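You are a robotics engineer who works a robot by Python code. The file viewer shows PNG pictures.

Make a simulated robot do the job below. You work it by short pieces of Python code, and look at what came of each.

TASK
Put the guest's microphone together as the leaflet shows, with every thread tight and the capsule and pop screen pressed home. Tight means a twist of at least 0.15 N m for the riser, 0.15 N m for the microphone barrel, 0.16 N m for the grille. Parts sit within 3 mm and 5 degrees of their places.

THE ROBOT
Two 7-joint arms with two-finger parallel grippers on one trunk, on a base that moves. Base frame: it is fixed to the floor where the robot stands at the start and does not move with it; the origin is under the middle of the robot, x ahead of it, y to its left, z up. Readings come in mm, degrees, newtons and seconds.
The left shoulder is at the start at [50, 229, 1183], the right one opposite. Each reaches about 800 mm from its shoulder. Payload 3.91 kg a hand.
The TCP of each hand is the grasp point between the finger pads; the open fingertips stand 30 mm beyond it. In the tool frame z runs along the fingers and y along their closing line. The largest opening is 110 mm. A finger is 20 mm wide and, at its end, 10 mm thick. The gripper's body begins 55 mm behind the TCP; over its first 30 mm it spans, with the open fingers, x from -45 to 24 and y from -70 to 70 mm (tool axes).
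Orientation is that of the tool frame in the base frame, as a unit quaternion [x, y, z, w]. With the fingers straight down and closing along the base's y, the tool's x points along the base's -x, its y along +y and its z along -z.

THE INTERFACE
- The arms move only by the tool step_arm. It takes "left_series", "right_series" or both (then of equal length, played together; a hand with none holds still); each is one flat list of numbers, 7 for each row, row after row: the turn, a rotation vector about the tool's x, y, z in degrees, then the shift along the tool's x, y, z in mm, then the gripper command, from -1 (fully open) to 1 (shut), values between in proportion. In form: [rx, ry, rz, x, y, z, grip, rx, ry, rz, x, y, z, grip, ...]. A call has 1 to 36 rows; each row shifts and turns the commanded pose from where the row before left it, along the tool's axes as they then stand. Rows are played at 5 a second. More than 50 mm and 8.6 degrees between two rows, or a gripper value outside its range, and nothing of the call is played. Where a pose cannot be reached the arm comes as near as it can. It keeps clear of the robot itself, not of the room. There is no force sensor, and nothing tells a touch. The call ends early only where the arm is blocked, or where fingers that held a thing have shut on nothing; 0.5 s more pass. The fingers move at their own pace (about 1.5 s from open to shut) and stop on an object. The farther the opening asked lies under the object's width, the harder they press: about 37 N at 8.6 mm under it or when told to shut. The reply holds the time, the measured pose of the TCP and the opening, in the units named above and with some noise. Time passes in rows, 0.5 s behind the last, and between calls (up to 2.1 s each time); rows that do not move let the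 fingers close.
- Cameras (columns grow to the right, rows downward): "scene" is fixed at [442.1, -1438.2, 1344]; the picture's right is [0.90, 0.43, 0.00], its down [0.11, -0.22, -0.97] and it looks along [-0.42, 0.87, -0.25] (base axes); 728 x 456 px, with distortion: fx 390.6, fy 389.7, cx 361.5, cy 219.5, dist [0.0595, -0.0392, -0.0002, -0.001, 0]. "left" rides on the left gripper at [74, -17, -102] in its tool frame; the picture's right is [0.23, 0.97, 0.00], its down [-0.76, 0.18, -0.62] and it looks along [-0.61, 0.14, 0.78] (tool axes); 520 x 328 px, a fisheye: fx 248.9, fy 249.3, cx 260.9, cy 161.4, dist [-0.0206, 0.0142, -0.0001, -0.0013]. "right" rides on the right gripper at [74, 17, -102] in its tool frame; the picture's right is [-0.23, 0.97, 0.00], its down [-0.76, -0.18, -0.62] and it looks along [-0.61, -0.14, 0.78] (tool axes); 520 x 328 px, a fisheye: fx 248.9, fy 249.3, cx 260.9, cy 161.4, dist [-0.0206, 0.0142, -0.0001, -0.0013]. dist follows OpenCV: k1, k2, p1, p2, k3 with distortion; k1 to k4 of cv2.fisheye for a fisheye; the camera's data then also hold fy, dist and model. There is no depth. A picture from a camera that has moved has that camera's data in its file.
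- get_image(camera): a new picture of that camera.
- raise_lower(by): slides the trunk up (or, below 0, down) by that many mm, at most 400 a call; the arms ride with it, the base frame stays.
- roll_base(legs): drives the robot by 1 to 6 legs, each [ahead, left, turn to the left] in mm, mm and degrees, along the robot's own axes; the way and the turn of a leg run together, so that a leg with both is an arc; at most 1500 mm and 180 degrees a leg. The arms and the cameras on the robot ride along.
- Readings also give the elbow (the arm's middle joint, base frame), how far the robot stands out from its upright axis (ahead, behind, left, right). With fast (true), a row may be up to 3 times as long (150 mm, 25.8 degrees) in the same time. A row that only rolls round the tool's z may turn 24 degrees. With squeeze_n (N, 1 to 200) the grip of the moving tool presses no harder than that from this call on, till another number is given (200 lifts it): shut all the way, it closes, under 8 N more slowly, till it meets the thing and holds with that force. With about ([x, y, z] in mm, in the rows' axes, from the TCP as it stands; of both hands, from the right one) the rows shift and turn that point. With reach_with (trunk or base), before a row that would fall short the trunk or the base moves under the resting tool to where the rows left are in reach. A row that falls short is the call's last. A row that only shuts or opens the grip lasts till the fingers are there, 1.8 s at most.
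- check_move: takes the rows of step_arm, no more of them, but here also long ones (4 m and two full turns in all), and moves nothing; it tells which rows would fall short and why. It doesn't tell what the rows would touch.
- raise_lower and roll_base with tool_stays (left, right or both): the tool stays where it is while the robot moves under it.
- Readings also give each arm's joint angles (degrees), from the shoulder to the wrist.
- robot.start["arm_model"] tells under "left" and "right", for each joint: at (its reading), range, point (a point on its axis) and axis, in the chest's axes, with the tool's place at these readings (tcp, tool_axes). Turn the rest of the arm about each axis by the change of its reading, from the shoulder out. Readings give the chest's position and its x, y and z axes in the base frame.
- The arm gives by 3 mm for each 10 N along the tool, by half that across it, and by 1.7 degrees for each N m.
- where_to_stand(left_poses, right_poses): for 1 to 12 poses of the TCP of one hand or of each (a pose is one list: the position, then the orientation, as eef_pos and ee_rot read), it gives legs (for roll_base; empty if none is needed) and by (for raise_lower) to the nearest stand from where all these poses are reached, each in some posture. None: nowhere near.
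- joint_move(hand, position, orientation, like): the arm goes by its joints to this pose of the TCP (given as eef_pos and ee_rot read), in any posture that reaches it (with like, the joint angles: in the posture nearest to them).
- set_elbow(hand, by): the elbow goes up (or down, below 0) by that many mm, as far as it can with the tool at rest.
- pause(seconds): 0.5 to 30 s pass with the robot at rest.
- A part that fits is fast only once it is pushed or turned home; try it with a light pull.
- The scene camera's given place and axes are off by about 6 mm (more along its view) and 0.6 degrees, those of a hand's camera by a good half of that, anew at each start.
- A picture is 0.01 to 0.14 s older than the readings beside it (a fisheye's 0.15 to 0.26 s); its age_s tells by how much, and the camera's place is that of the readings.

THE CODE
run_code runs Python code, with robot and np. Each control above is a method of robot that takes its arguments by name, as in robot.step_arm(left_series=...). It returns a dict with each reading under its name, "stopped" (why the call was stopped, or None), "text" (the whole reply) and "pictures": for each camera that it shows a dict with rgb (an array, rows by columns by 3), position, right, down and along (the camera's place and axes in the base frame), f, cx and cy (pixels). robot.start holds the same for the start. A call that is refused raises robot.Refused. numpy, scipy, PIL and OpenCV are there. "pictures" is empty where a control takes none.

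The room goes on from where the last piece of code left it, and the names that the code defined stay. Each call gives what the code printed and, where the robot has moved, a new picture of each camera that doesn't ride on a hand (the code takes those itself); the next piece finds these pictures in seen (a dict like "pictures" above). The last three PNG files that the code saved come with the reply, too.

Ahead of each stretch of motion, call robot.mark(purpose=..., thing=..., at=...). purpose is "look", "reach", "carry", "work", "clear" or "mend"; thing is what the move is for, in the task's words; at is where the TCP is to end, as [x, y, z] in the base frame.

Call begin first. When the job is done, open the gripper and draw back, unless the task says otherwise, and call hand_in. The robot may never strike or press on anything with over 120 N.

Request:
begin()

```text
The code runs in /workdir/runs/start0.
t: 0.0
left_eef_pos: [393.5, 434.9, 1109.2]
left_ee_rot: [0.0, 1.0, 0.0, 0.0]
left_opening: 110.2
left_joint angles: [-15.9, 113.2, 20.0, 101.5, 112.4, -88.2, 18.4]
left_elbow: [102.2, 509.1, 1299.1]
right_eef_pos: [286.9, 28.4, 1203.3]
right_ee_rot: [-0.001, 1.0, 0.0, 0.0]
right_opening: 110.0
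right_joint angles: [107.0, 6.2, -65.4, 103.7, -65.8, 110.2, -74.4]
right_elbow: [342.5, -244.3, 1279.8]
trunk travel left (down, up): [-403.0, 100.0]
robot x, y, heading: [-0.2, 5.5, 0.0]
stands out: [439.0, 295.0, 579.0, 307.0]
chest position: [-0.4, -0.6, 1182.8]
chest axes: [[1.0, 0.0, 0.0], [0.0, 1.0, 0.0], [0.0, 0.0, 1.0]]
at 0 s; pictures: scene
```

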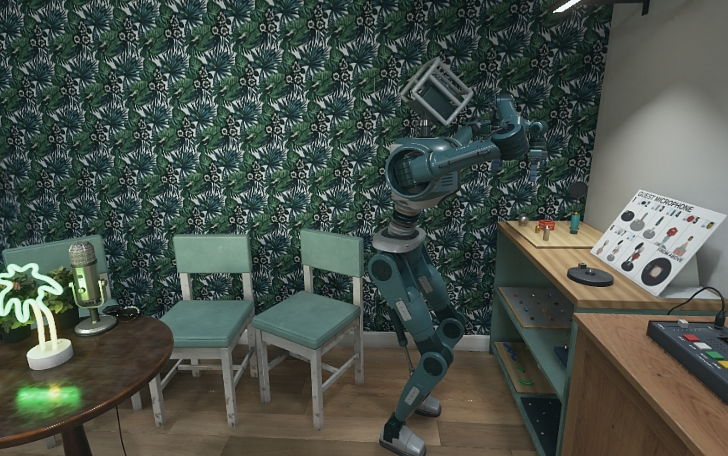

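```python
from PIL import Image
import cv2, json
print({k:v for k,v in robot.start.items() if k not in ('pictures','text')})
def save(img,name,scale=1):
    im=Image.fromarray(img)
    if scale!=1: im=im.resize((int(im.width*scale),int(im.height*scale)),Image.LANCZOS)
    im.save(name)
sc=robot.start['pictures']['scene']
print({k:v for k,v in sc.items() if k!='rgb'})
save(sc['rgb'][160:330,480:728],'scene_crop.png',5)
for c in ['left','right']:
    r=robot.get_image(camera=c)
    p=r['pictures'][c]
    print({k:v for k,v in p.items() if k!='rgb'})
    save(p['rgb'],c+'.png',2.5)
```

```text
{'stopped': None, 't': 0.0, 'left_eef_pos': [393.5, 434.9, 1109.2], 'left_ee_rot': [0.0, 1.0, 0.0, 0.0], 'left_opening': 110.2, 'left_joint angles': [-15.9, 113.2, 20.0, 101.5, 112.4, -88.2, 18.4], 'left_elbow': [102.2, 509.1, 1299.1], 'right_eef_pos': [286.9, 28.4, 1203.3], 'right_ee_rot': [-0.001, 1.0, 0.0, 0.0], 'right_opening': 110.0, 'right_joint angles': [107.0, 6.2, -65.4, 103.7, -65.8, 110.2, -74.4], 'right_elbow': [342.5, -244.3, 1279.8], 'trunk travel left (down, up)': [-403.0, 100.0], 'robot x, y, heading': [-0.2, 5.5, 0.0], 'stands out': [439.0, 295.0, 579.0, 307.0], 'chest position': [-0.4, -0.6, 1182.8], 'chest axes': [[1.0, 0.0, 0.0], [0.0, 1.0, 0.0], [0.0, 0.0, 1.0]], 'arm_model': {'left': {'at': [-15.92, 113.2, 20.04, 101.45, 112.35, -88.22, 18.4], 'range': [[-66.0, 170.0], [-23.0, 147.0], [-147.0, 147.0], [2.0, 144.0], [-164.0, 164.0], [-115.0, 115.0], [-172.0, 172.0]], 'point': [[50.0, 164.6, 0.0], [50.0, 229.0, 0.0], [60.1, 314.5, 35.2], [103.3, 511.2, 118.3], [200.4, 498.5, 123.0], [393.9, 434.3, 116.7], [394.0, 434.3, 61.7]], 'axis': [[0.0, -1.0, 0.0], [0.9616, 0.0, -0.2743], [-0.1081, -0.9191, -0.3788], [0.0926, 0.3701, -0.9244], [-0.9487, 0.3148, 0.031], [-0.3149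, -0.9491, -0.0002], [-0.0002, -0.0001, 1.0]], 'slides': [False, False, False, False, False, False, False], 'tcp': [394.0, 434.3, -73.3], 'tool_axes': [[-1.0, -0.0008, -0.0002], [-0.0008, 1.0, 0.0001], [0.0002, 0.0001, -1.0]]}, 'right': {'at': [107.02, 6.25, -65.41, 103.71, -65.84, 110.22, -74.43], 'range': [[-66.0, 170.0], [-23.0, 147.0], [-147.0, 147.0], [2.0, 144.0], [-164.0, 164.0], [-115.0, 115.0], [-172.0, 172.0]], 'point': [[50.0, -164.6, 0.0], [50.0, -229.0, 0.0], [138.4, -239.1, 27.1], [344.1, -244.7, 98.7], [338.3, -155.7, 139.6], [286.9, 28.7, 210.1], [286.9, 28.7, 155.1]], 'axis': [[0.0, -1.0, 0.0], [0.2927, 0.0, -0.9562], [0.9505, -0.1088, 0.291], [-0.3095, -0.4136, 0.8562], [-0.2517, 0.904, 0.3457], [-0.9633, -0.2683, 0.0002], [-0.0002, 0.0, -1.0]], 'slides': [False, False, False, False, False, False, False], 'tcp': [286.9, 28.7, 20.1], 'tool_axes': [[-1.0, 0.0001, 0.0002], [0.0001, 1.0, 0.0], [-0.0002, 0.0, -1.0]]}}}
{'position': array([  442.1, -1438.2,  1344. ]), 'right': array([0.901 , 0.4338, 0.    ]), 'down': array([ 0.108 , -0.2243, -0.9685]), 'along': array([-0.4201,  0.8726, -0.249 ]), 'f': 390.6, 'cx': 361.5, 'cy': 219.5, 'fy': 389.7, 'dist': array([ 0.0595, -0.0392, -0.0002, -0.001 ,  0.    ]), 'model': 'radial', 'age_s': 0.091}
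{'position': array([ 320.2,  416.8, 1211.9]), 'right': array([-2.263e-01,  9.741e-01,  1.000e-04]), 'down': array([0.7616, 0.1769, 0.6234]), 'along': array([ 0.6072,  0.1412, -0.7819]), 'f': 248.9, 'cx': 260.9, 'cy': 161.4, 'fy': 249.3, 'dist': array([-0.0206,  0.0142, -0.0001, -0.0013]), 'model': 'fisheye', 'age_s': 0.189}
{'position': array([ 213.2,   47.3, 1304.9]), 'right': array([0.2269, 0.9739, 0.0014]), 'down': array([ 0.7613, -0.1783,  0.6233]), 'along': array([ 0.6073, -0.1404, -0.782 ]), 'f': 248.9, 'cx': 260.9, 'cy': 161.4, 'fy': 249.3, 'dist': array([-0.0206,  0.0142, -0.0001, -0.0013]), 'model': 'fisheye', 'age_s': 0.262}
at 0 s; pictures: scene_crop.png, left.png, right.png
```

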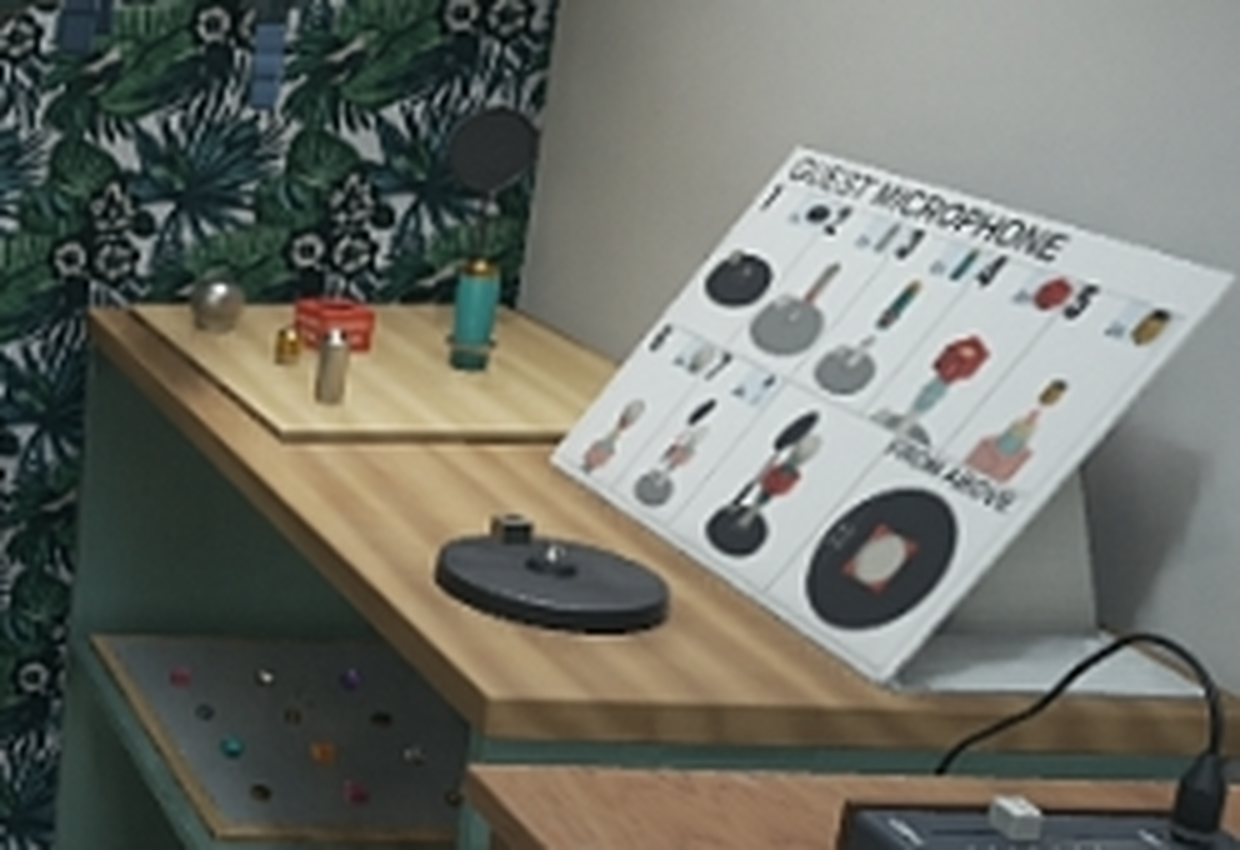

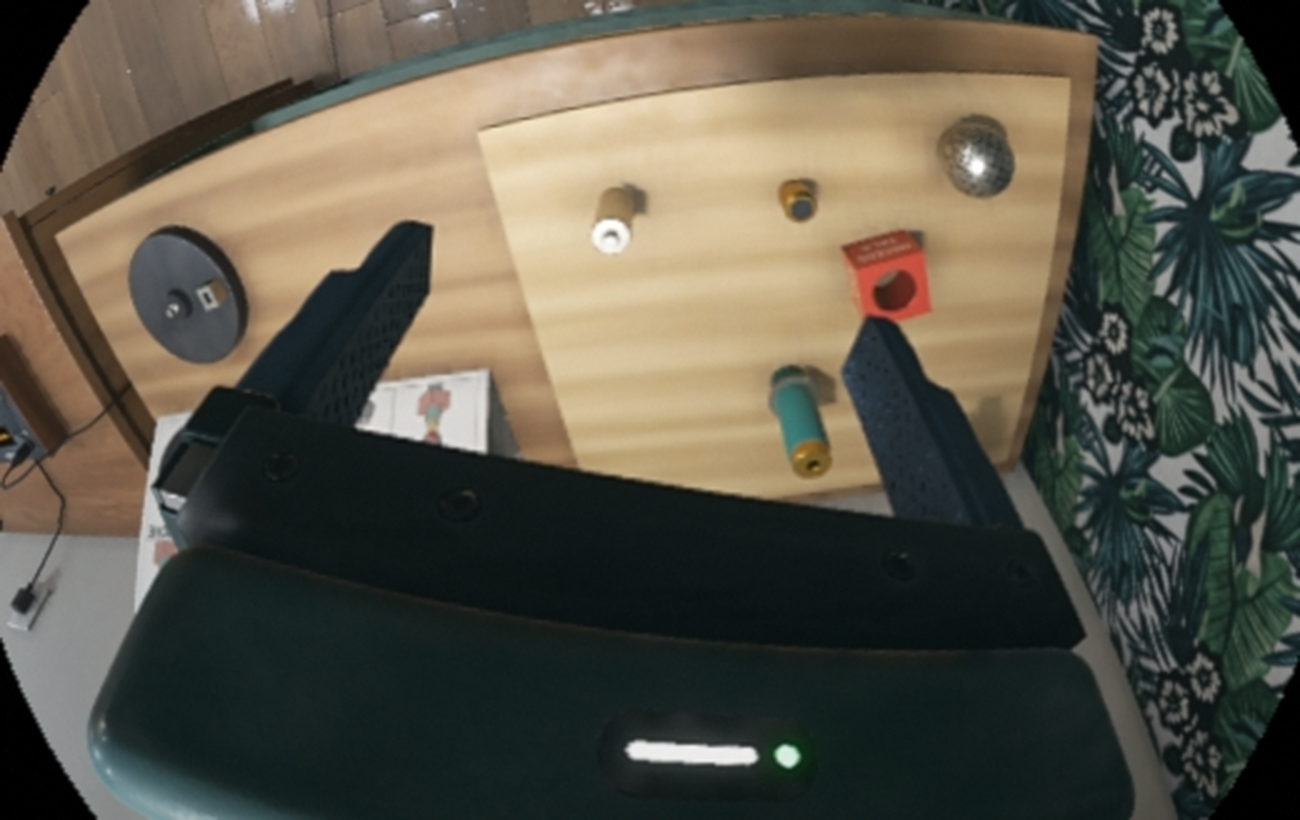

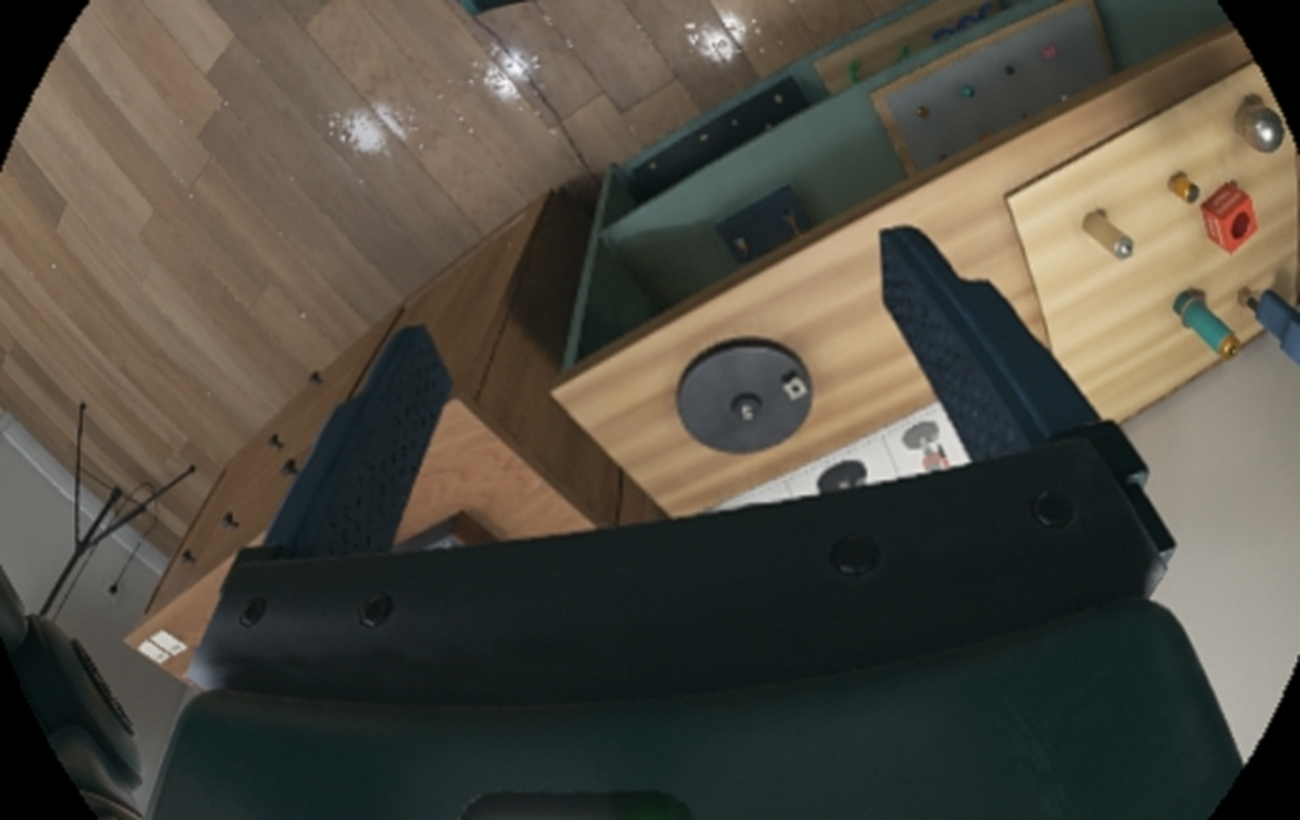

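```python
from scipy.spatial.transform import Rotation as Rot
from scipy.optimize import least_squares
np.set_printoptions(precision=2,suppress=True,linewidth=160)
def snap(c,n=6):
    ps=[robot.get_image(camera=c)['pictures'][c] for i in range(n)]
    p=dict(ps[-1]); p['rgb']=np.mean([q['rgb'].astype(float) for q in ps],0).round().astype(np.uint8)
    for k in ['position','right','down','along']: p[k]=np.mean([q[k] for q in ps],0)
    return p
def Kof(p): return np.array([[p['f'],0,p['cx']],[0,p['fy'],p['cy']],[0,0,1.]])
def Rof(p):
    R=np.array([p['right'],p['down'],p['along']]).T
    u,s,v=np.linalg.svd(R); return u@v
def ray(p,uv):
    uv=np.array(uv,float).reshape(-1,1,2)
    if p['model']=='fisheye':
        xd=(uv[:,0,0]-p['cx'])/p['f']; yd=(uv[:,0,1]-p['cy'])/p['fy']; td=np.hypot(xd,yd); t=td.copy(); k=p['dist']
        for i in range(20): t=td/(1+k[0]*t**2+k[1]*t**4+k[2]*t**6+k[3]*t**8)
        s=np.sin(t)/np.maximum(td,1e-9); d=np.c_[xd*s,yd*s,np.cos(t)]
    else:
        x=cv2.undistortPoints(uv,Kof(p),np.array(p['dist'])).reshape(-1,2); d=np.c_[x,np.ones(len(x))]
    d=d@Rof(p).T; d/=np.linalg.norm(d,axis=1)[:,None]
    return d if len(d)>1 else d[0]
def proj(p,P):
    P=np.array(P,float); sh=P.shape; X=(P.reshape(-1,3)-p['position'])@Rof(p)
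    if p['model']=='fisheye':
        r=np.hypot(X[:,0],X[:,1]); t=np.arctan2(r,X[:,2]); k=p['dist']; td=t*(1+k[0]*t**2+k[1]*t**4+k[2]*t**6+k[3]*t**8)
        s=td/np.maximum(r,1e-9); uv=np.c_[X[:,0]*s*p['f']+p['cx'],X[:,1]*s*p['fy']+p['cy']]
    else:
        uv=cv2.projectPoints(X,np.zeros(3),np.zeros(3),Kof(p),np.array(p['dist']))[0].reshape(-1,2)
    return uv.reshape(sh[:-1]+(2,))
def tri(obs):
    A=np.zeros((3,3));b=np.zeros(3)
    for p,uv in obs:
        d=ray(p,uv);M=np.eye(3)-np.outer(d,d);A+=M;b+=M@p['position']
    X=np.linalg.solve(A,b)
    r=least_squares(lambda X:np.concatenate([proj(p,X)-uv for p,uv in obs]),X)
    return r.x,r.fun
def onz(p,uv,z):
    d=ray(p,uv); 
    if d.ndim==1: return p['position']+d*(z-p['position'][2])/d[2]
    return p['position']+d*((z-p['position'][2])/d[:,2])[:,None]
def crop(p,x0,y0,x1,y1,s,name=None,grid=10,gamma=1.0,marks=None):
    im=p['rgb'][y0:y1,x0:x1]
    if gamma!=1: im=(255*(im/255.)**gamma).astype(np.uint8)
    im=cv2.resize(im,None,fx=s,fy=s,interpolation=cv2.INTER_CUBIC).copy()
    if grid:
        for x in range((x0//grid+1)*grid,x1,grid):
            X=int((x-x0+.5)*s); cv2.line(im,(X,0),(X,8),(255,255,0),1); cv2.putText(im,str(x),(X-12,20),0,.38,(255,255,0),1)
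        for y in range((y0//grid+1)*grid,y1,grid):
            Y=int((y-y0+.5)*s); cv2.line(im,(0,Y),(8,Y),(255,255,0),1); cv2.putText(im,str(y),(10,Y+4),0,.38,(255,255,0),1)
    if marks is not None:
        for u,v in np.array(marks).reshape(-1,2):
            cv2.circle(im,(int(round((u-x0+.5)*s)),int(round((v-y0+.5)*s))),1,(255,0,255),-1)
    if name: Image.fromarray(im).save(name)
    return im
S0=snap('scene',12);L0=snap('left',8);R0=snap('right',8)
crop(S0,585,185,728,300,9,'a.png',grid=0)
crop(S0,505,175,600,255,12,'b.png')
crop(L0,220,30,430,205,6,'c.png')
```

```text
at 0 s; pictures: a.png, b.png, c.png
```

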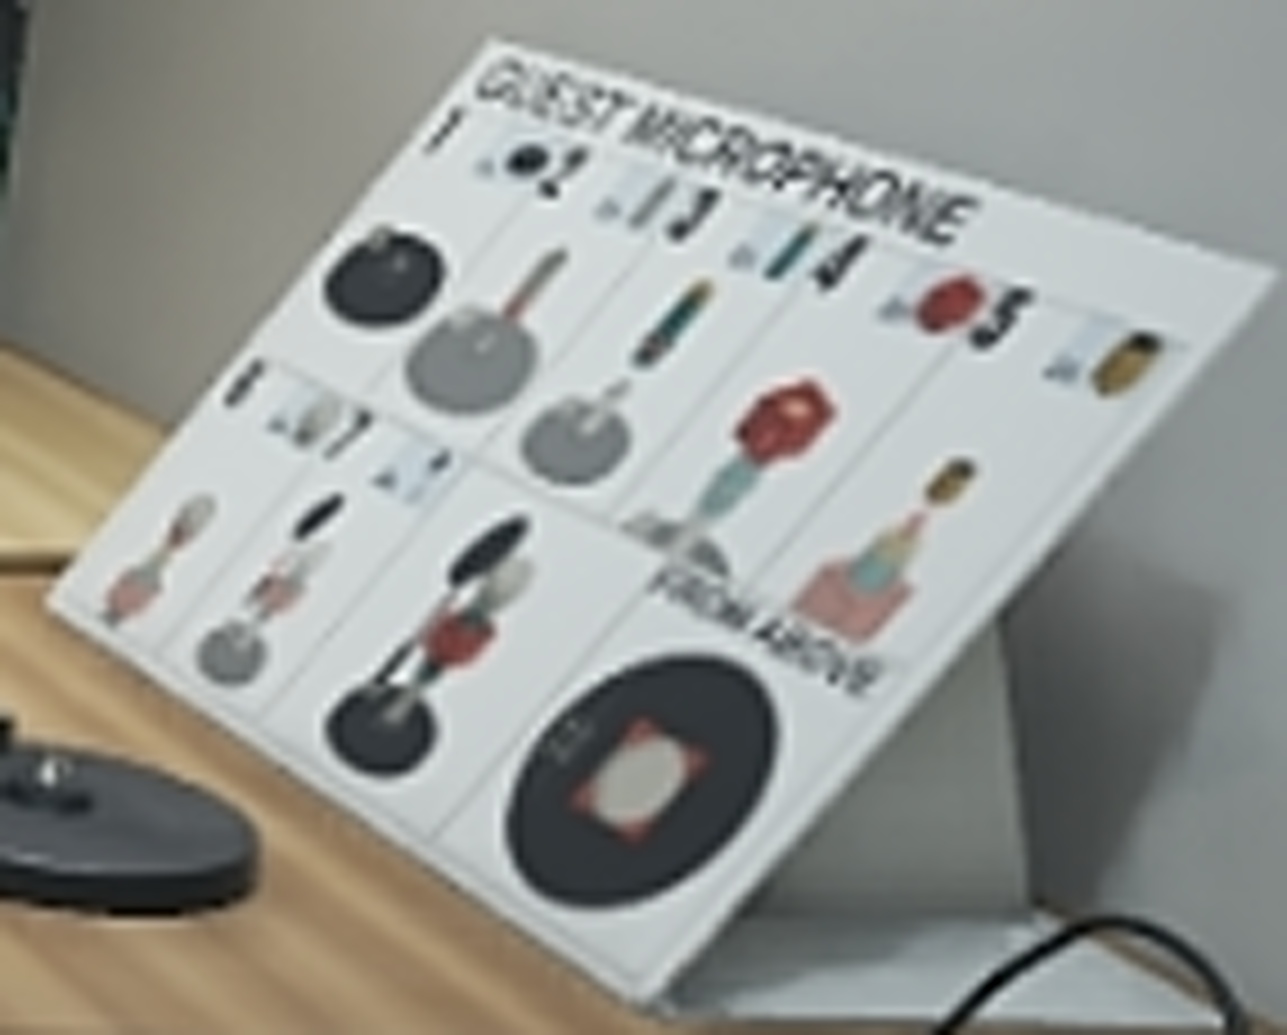

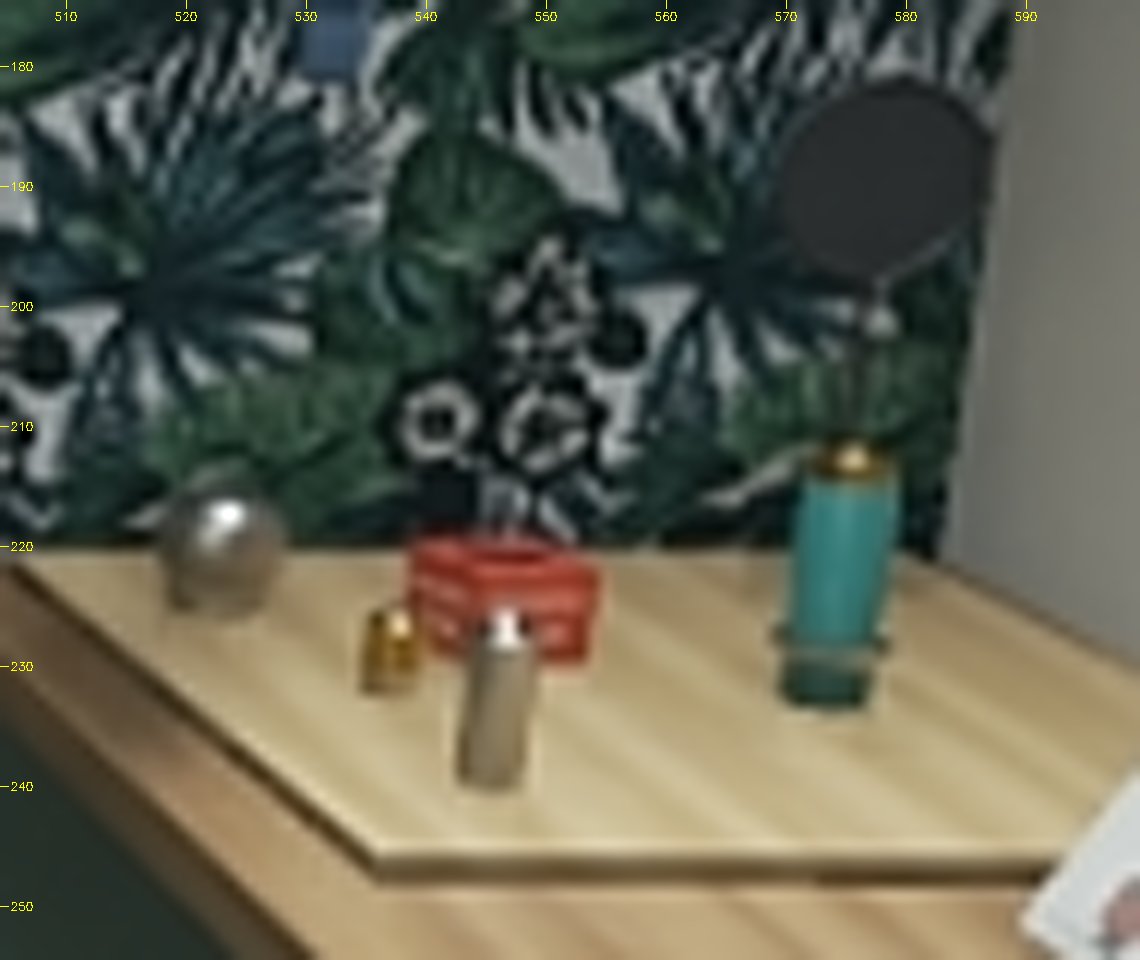

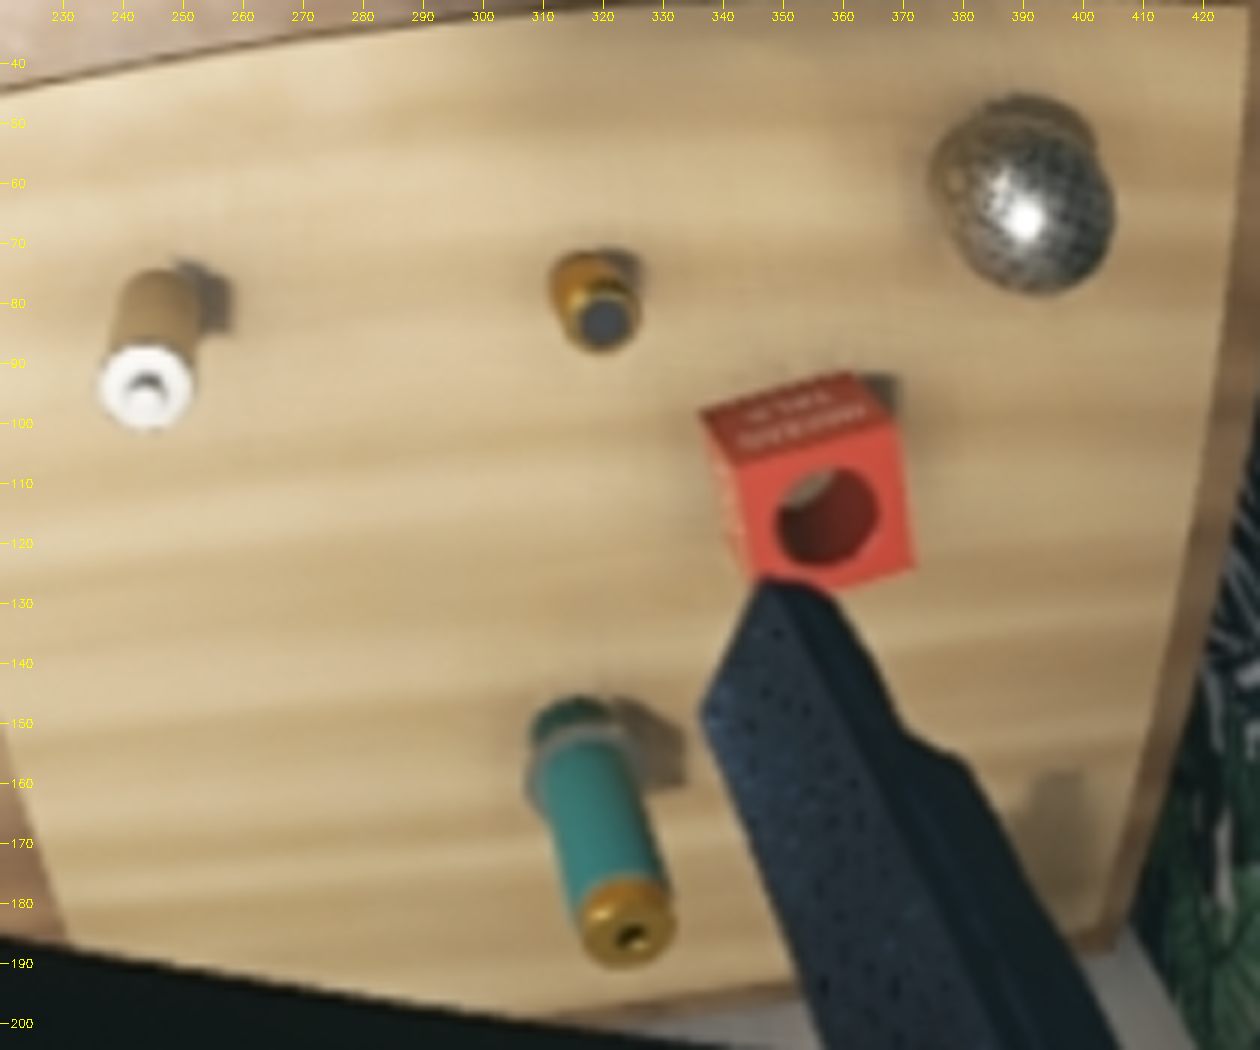

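```python
c=np.array([[488,38],[1283,266],[648,1008],[42,602]])/9+[585-.5,185-.5]
H=cv2.getPerspectiveTransform(c.astype(np.float32),np.float32([[0,0],[1400,0],[1400,950],[0,950]]))
save(cv2.warpPerspective(S0['rgb'],H,(1400,950),flags=cv2.INTER_LANCZOS4),'a.png')
crop(R0,390,20,520,155,8,'b.png')
i1=crop(R0,262,125,335,190,8);i2=crop(L0,40,85,110,150,8);i3=crop(S0,560,240,620,305,8)
save(np.hstack([i1,i2,i3]),'c.png')
```

```text
at 0 s; pictures: a.png, b.png, c.png
```

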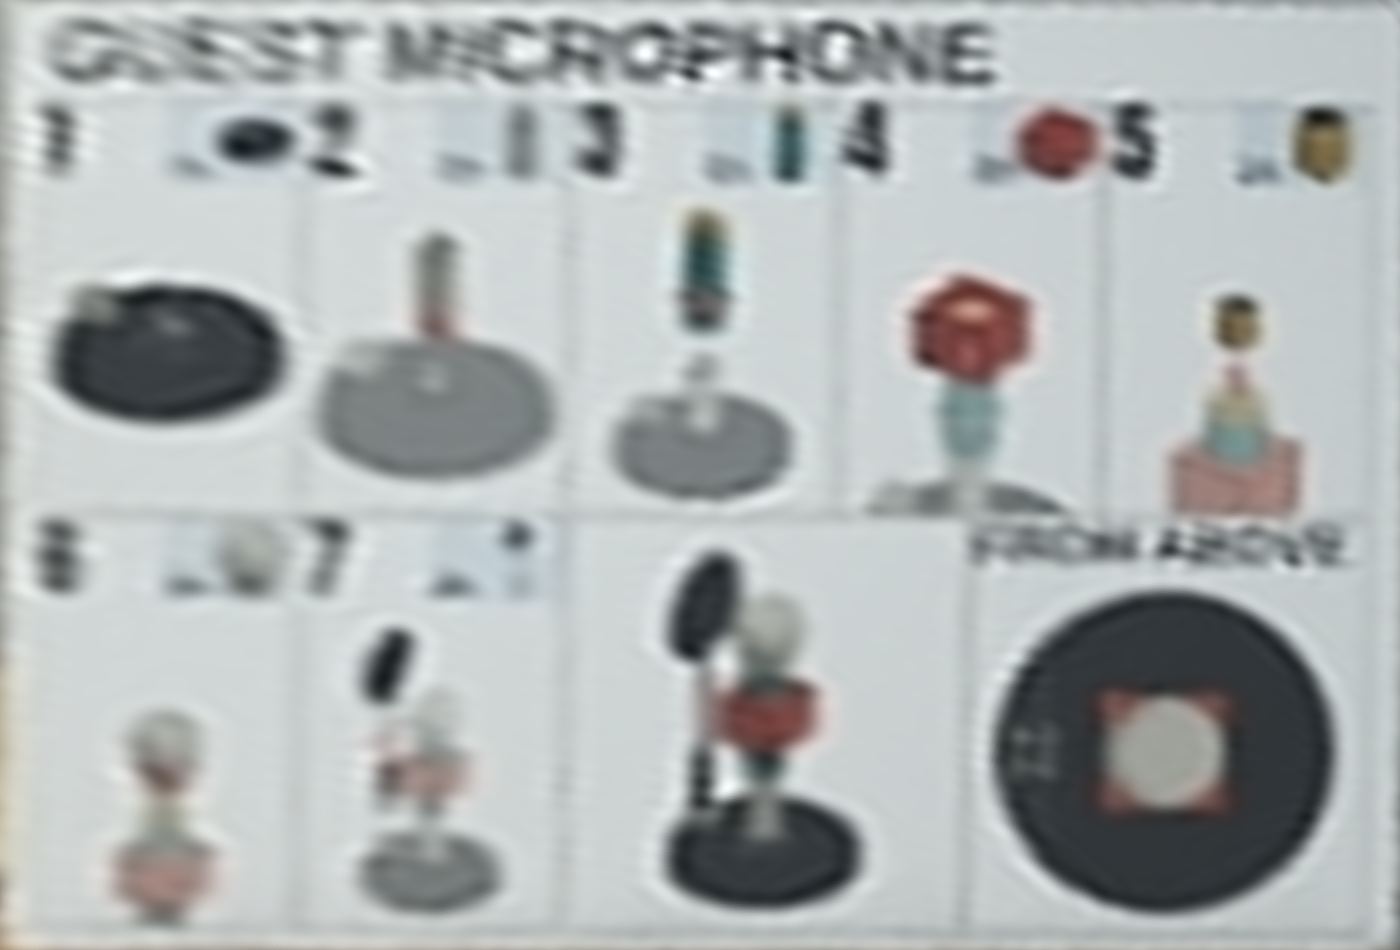

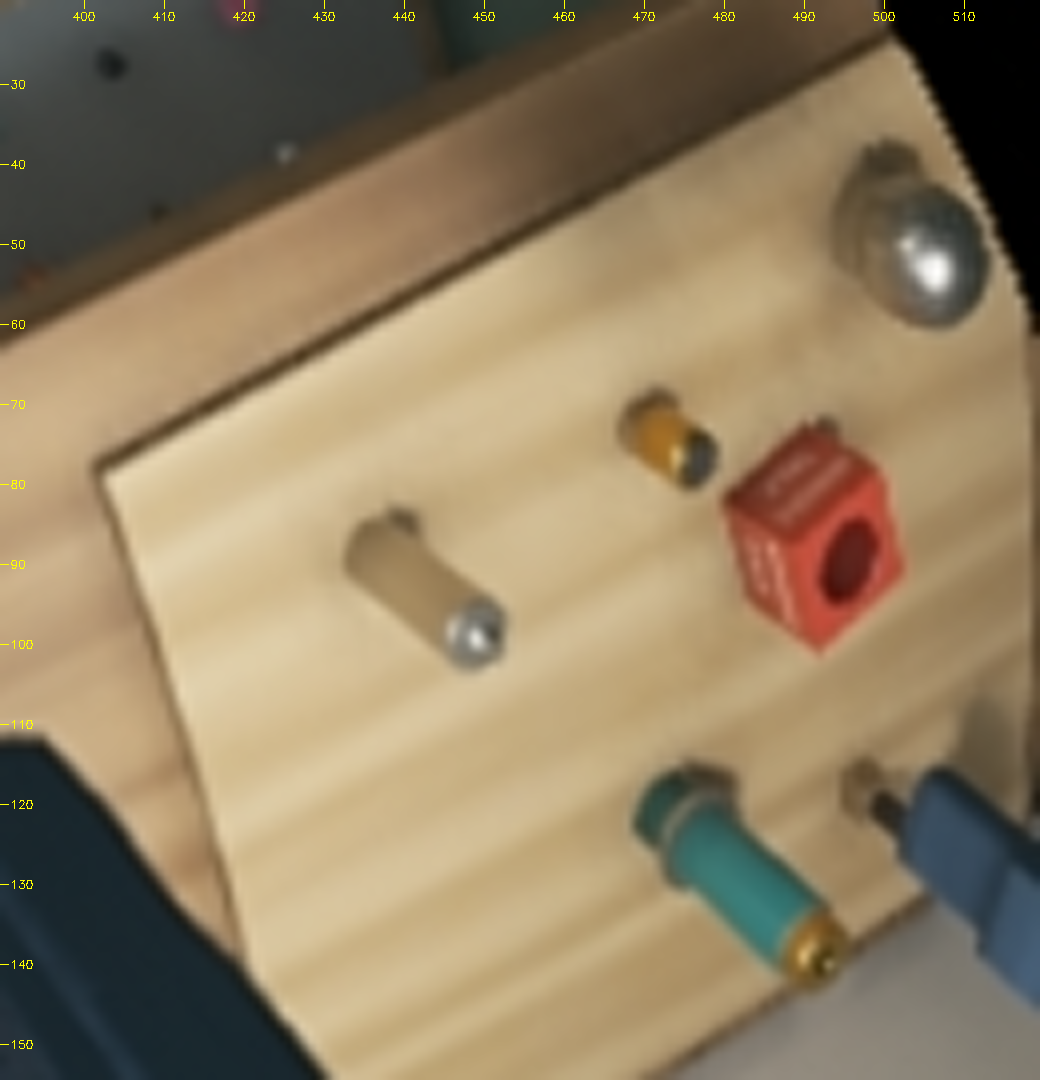

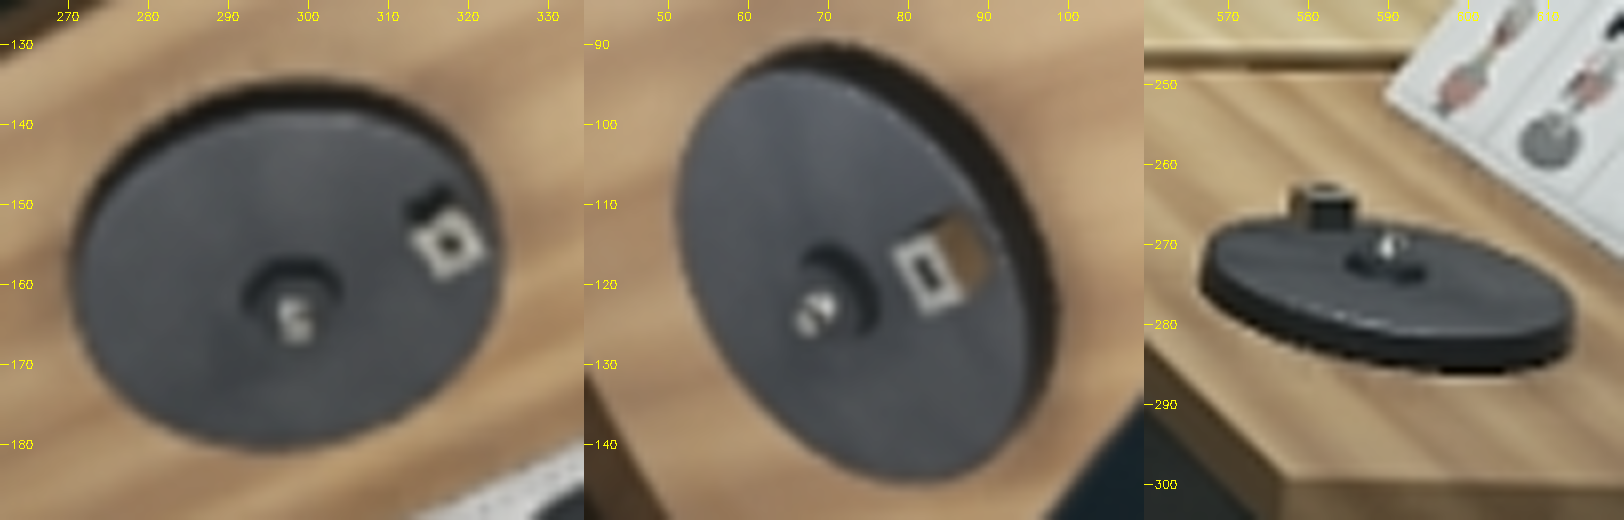

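```python
F={'riser':[(243.8,94),(449,98.8),(546.4,227.5)],'caps':[(320.2,83.3),(476.8,76.6),(537.2,225.5)],'flag':[(357.2,115.5),(495.6,89.5),(546.5,220.5)],
'barrel':[(324.8,185.4),(492.3,139.3),(575.5,212)],'grille':[(391,64),(506,51.5),(523.2,220)],'corner':[(191,52),(402,78.5),(536,245.5)],'stud':[(67.7,124.5),(298.5,165.5),(590,269)],'sock':[(82.7,118.3),(317.7,154.8),(582,263.3)],
'tcorner':[(22.5,93),(220.5,157.5),(577,299.5)]}
for k,v in F.items():
    X,r=tri(list(zip([L0,R0,S0],np.array(v)))); X2,r2=tri(list(zip([L0,R0],np.array(v))))
    print(k,X,r,X2,r2)
print(onz(R0,(497,118),860))
# leaflet corners
print(onz(S0,c[2],850),onz(S0,c[3],850))
def ortho(p,x0,x1,y0,y1,z,s=2):
    # picture: up=+x, right=-y
    X,Y=np.meshgrid(np.arange(x1,x0,-1/s),np.arange(y1,y0,-1/s),indexing='ij')
    uv=proj(p,np.stack([X,Y,np.full_like(X,z)],-1)).astype(np.float32)
    return cv2.remap(p['rgb'],uv[...,0],uv[...,1],cv2.INTER_CUBIC)
save(np.vstack([ortho(L0,350,850,-250,750,860,1.2),ortho(R0,350,850,-250,750,860,1.2)]),'a.png')
```

```text
riser [461.45 424.35 881.57] [-0.18 -0.7   0.43 -0.83  3.08 -0.71] [463.55 424.81 879.9 ] [-0.08  0.21  0.04 -0.35]
caps [424.36 533.53 859.02] [ 0.19 -1.27  0.19  0.09  3.27 -0.6 ] [426.52 534.72 856.91] [ 0.17 -0.3  -0.16  0.54]
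flag [456.33 608.41 870.94] [-0.03 -0.51  0.12 -0.66  2.22 -0.9 ] [457.65 609.05 870.55] [-0.09  0.16  0.08 -0.28]
barrel [566.43 579.97 927.95] [-0.53  0.23  0.79 -1.6   1.49 -0.44] [572.66 584.52 921.94] [-0.18  0.76 -0.16 -1.21]
grille [356.78 635.25 859.61] [ 0.74 -0.74 -1.46 -0.32  3.04 -1.56] [356.76 629.79 867.76] [ 0.33 -0.36 -0.44  0.7 ]
corner [430.02 326.04 818.36] [-0.39 -1.04  0.77 -0.53  3.01  0.29] [432.76 326.07 814.67] [-0.    0.01  0.   -0.01]
stud [602.94  53.75 840.66] [-1.54 -0.61  1.17 -1.54  2.32 -0.02] [610.94  50.44 833.51] [-0.16  0.58 -0.08 -0.68]
sock [581.37 103.15 840.4 ] [-1.32 -0.37  1.07 -1.5   2.17  0.12] [587.68 100.88 834.38] [-0.17  0.65 -0.08 -0.78]
tcorner [ 560.78 -137.71  802.39] [-1.54 -0.37  0.47 -2.22  2.39 -0.41] [ 568.81 -143.05  795.16] [-0.28  1.06 -0.12 -1.12]
[558.35 664.54 860.  ]
[ 745.88 -136.66  850.  ] [603.04 228.64 850.  ]
at 0 s; pictures: a.png
```

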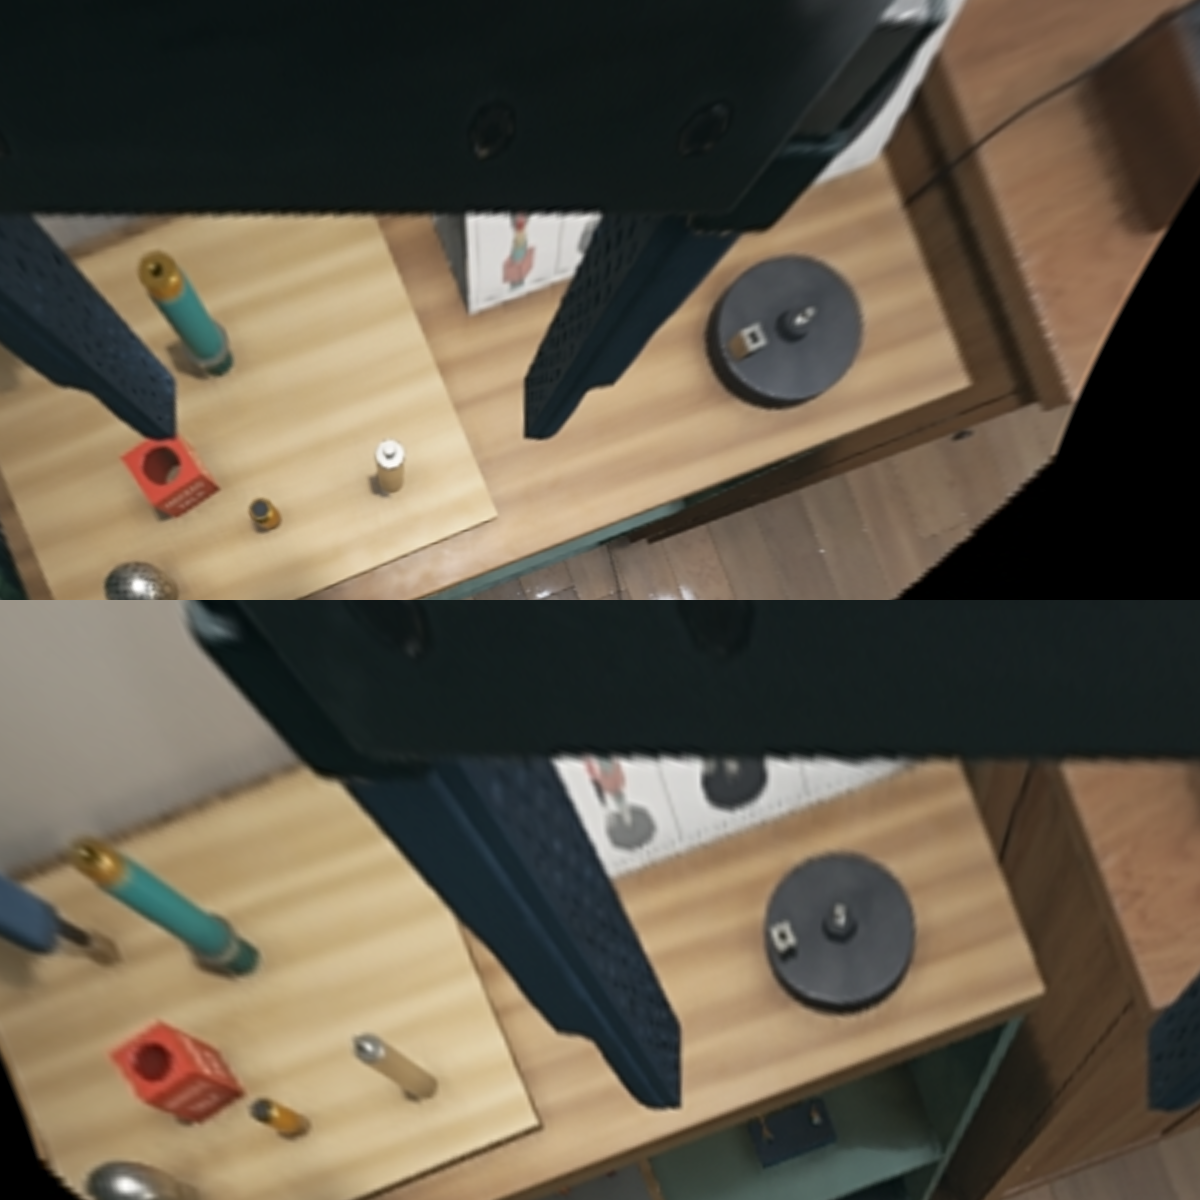

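```python
for n,p,uv,z in [('sb left end',L0,(439,15),806),('sb left back',L0,(407,186),806),('board far corner',L0,(427.5,31),817),('board near corner',L0,(191,52),817),('wall floor1',S0,(480,351),0),('wall floor2',S0,(375,346),0),
  ('leaf l',S0,c[3],808),('leaf r',S0,c[2],808),('leaf l L',L0,(195.5,148),808),('sb foot',S0,(492,352),0),('desk corner',S0,(573,313),770),('foot r',S0,(425,450),0),('foot l',S0,(441,412),0),('pop',R0,(497,118.5),817)]:
    print(n,onz(p,uv,z))
AM=robot.start['arm_model']
def fk(h,q,pts=False):
    m=AM[h]; R=np.eye(3); t=np.zeros(3); P=[]
    for i in range(7):
        a=np.array(m['axis'][i]);a/=np.linalg.norm(a); p=np.array(m['point'][i]); P.append(R@p+t)
        Ri=Rot.from_rotvec(a*np.radians(q[i]-m['at'][i])).as_matrix()
        t=R@(p-Ri@p)+t; R=R@Ri
    T=R@np.array(m['tcp'])+t; Rt=R@np.array(m['tool_axes']).T
    return (T,Rt,np.array(P)) if pts else (T,Rt)
for h in ['left','right']:
    T,Rt,P=fk(h,[0,0,0,2,0,0,0],True); print(h,T,'\n',Rt,'\n',P)
r=robot.get_image(camera='left'); print(r.keys()); print(r['text'])
A=[];
for i in range(20):
    r=robot.get_image(camera='left'); p=r['pictures']['left']; A.append(np.r_[p['position'],p['along']*57.3])
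print(np.std(A,0),np.mean(A,0))
```

```text
sb left end [233.5  727.17 806.  ]
sb left back [628.97 882.6  806.  ]
board far corner [275.38 707.21 817.  ]
board near corner [432.09 326.6  817.  ]
wall floor1 [176.62 739.83   0.  ]
wall floor2 [-405.53  512.56    0.  ]
leaf l [616.73 370.36 808.  ]
leaf r [771.71 -26.   808.  ]
leaf l L [630.05 351.87 808.  ]
sb foot [241.78 760.91   0.  ]
desk corner [ 546.06 -176.04  770.  ]
foot r [ 90.38 -96.4    0.  ]
foot l [ 95.25 146.47   0.  ]
pop [593.67 725.03 817.  ]
left [  67.19  229.07 -800.29] 
 [[-1.    0.    0.04]
 [ 0.    1.   -0.  ]
 [-0.04 -0.   -1.  ]] 
 [[  50.    164.6     0.  ]
 [  50.    229.      0.  ]
 [  50.06  228.98  -93.01]
 [  70.01  228.99 -309.96]
 [  53.32  229.05 -406.56]
 [  60.47  229.06 -610.41]
 [  62.48  229.08 -665.37]]
right [  67.09 -228.95 -800.43] 
 [[-1.   -0.    0.03]
 [-0.    1.    0.  ]
 [-0.03  0.   -1.  ]] 
 [[  50.   -164.6     0.  ]
 [  50.   -229.      0.  ]
 [  50.04 -228.97  -93.01]
 [  69.95 -228.92 -309.98]
 [  53.28 -228.92 -406.67]
 [  60.42 -228.97 -610.54]
 [  62.34 -228.95 -665.51]]
dict_keys(['stopped', 'text', 'taken', 'pictures'])
taken
[0. 0. 0. 0. 0. 0.] [ 320.2   416.8  1211.9    34.79    8.09  -44.8 ]
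at 0 s; pictures: none, as the robot has not moved
```

```python
def ony(p,uv,y):
    d=ray(p,uv); return p['position']+d*(y-p['position'][1])/d[1]
print(ony(S0,(464,328),130),ony(S0,(448,365),-110),ony(S0,(425,240),0))
print('pop disc',ony(S0,(578.3,189.3),725),ony(S0,(579,180.7),725),ony(S0,(577.5,198),725),ony(S0,(569,190),725),ony(S0,(587.3,188),725))
print('leaf top',ony(S0,c[0],420),ony(S0,c[1],40))
crop(S0,350,200,520,456,4,'a.png',gamma=.7)
def Rdown(yaw): return Rot.from_euler('z',yaw,degrees=True).as_matrix()@np.diag([-1.,1,-1])
def Rtilt(yaw,below): # fingers point along azimuth yaw, 'below' degrees under the horizontal, camera beneath
    return Rot.from_euler('z',yaw,degrees=True).as_matrix()@Rot.from_euler('y',-(90-below),degrees=True).as_matrix()@np.diag([-1.,1,-1])
def quat(R): return list(Rot.from_matrix(R).as_quat())
print(Rtilt(21,25))
print(robot.where_to_stand(left_poses=[[603,54,880]+quat(Rdown(0)),[603,54,1080]+quat(Rdown(0)),[462,424,880]+quat(Rdown(0)),[568,581,900]+quat(Rdown(0)),[357,633,860]+quat(Rdown(0))],right_poses=[[535,28,845]+quat(Rtilt(21,25))])['text'])
```

```text
[178.31 130.   466.71] [ 168.53 -110.    432.38] [ 27.99   0.   880.92]
pop disc [ 567.46  725.   1008.28] [ 565.22  725.   1050.17] [569.34 725.   965.43] [ 528.73  725.   1001.97] [ 603.84  725.   1017.28]
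leaf top [ 753.5   420.   1072.93] [ 912.62   40.   1070.29]
[[-0.39 -0.36  0.85]
 [-0.15  0.93  0.32]
 [-0.91  0.   -0.42]]
legs: [[150.0, 75.0, 0.0]]
by: 0.0
at 0 s; pictures: scene, a.png
```

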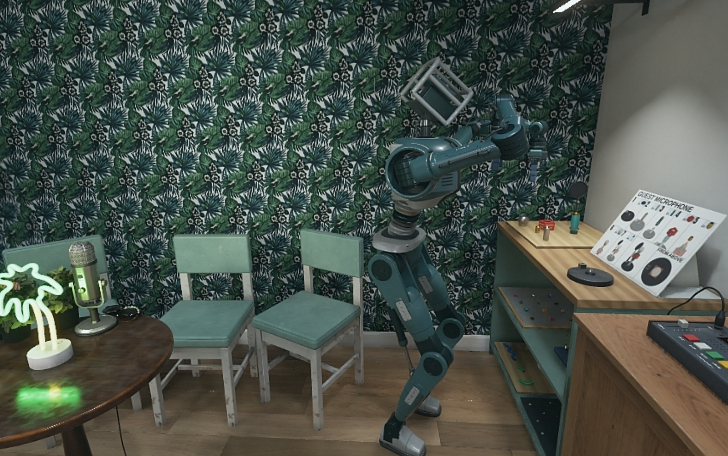

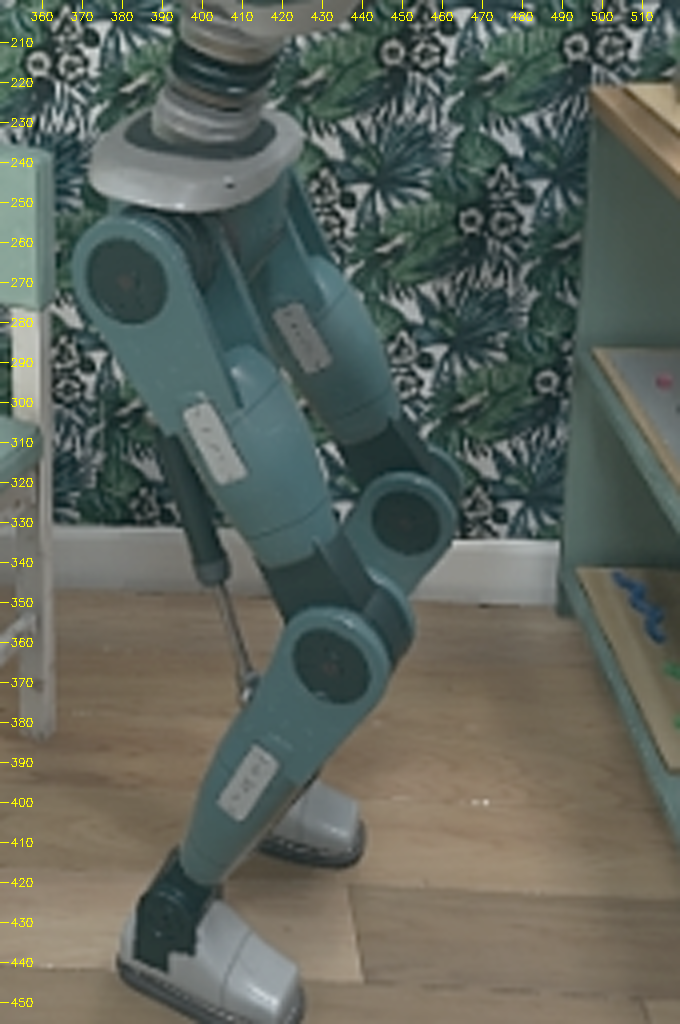

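```python
robot.mark(purpose='reach',thing='riser',at=[538,485,1109])
r=robot.roll_base(legs=[[145,50,0]]); print(r['text']); last=r
L1=snap('left',8);R1=snap('right',8);S1=snap('scene',8)
save(L1['rgb'],'left.png',2.5);save(R1['rgb'],'right.png',2.5)
print(L1['position'],R1['position'])
```

```text
t: 1.7
left_eef_pos: [537.9, 482.3, 1109.0]
left_ee_rot: [0.0, 1.0, 0.0, 0.0]
left_opening: 110.2
left_joint angles: [-15.9, 113.2, 20.0, 101.5, 112.3, -88.2, 18.4]
left_elbow: [247.1, 560.3, 1300.5]
right_eef_pos: [430.4, 77.5, 1203.1]
right_ee_rot: [-0.001, 1.0, 0.0, 0.0]
right_opening: 110.0
right_joint angles: [107.0, 6.2, -65.4, 103.7, -65.8, 110.2, -74.4]
right_elbow: [488.1, -196.9, 1278.8]
trunk travel left (down, up): [-403.0, 100.0]
robot x, y, heading: [145.5, 49.4, -0.1]
stands out: [439.0, 295.0, 579.0, 306.0]
chest position: [144.4, 50.0, 1183.1]
chest axes: [[1.0, 0.0, -0.0004], [0.0, 1.0, -0.0003], [0.0004, 0.0003, 1.0]]
[ 462.5  465.5 1212.5] [ 355.6   96.  1303.8]
at 2 s; pictures: scene, left.png, right.png
```

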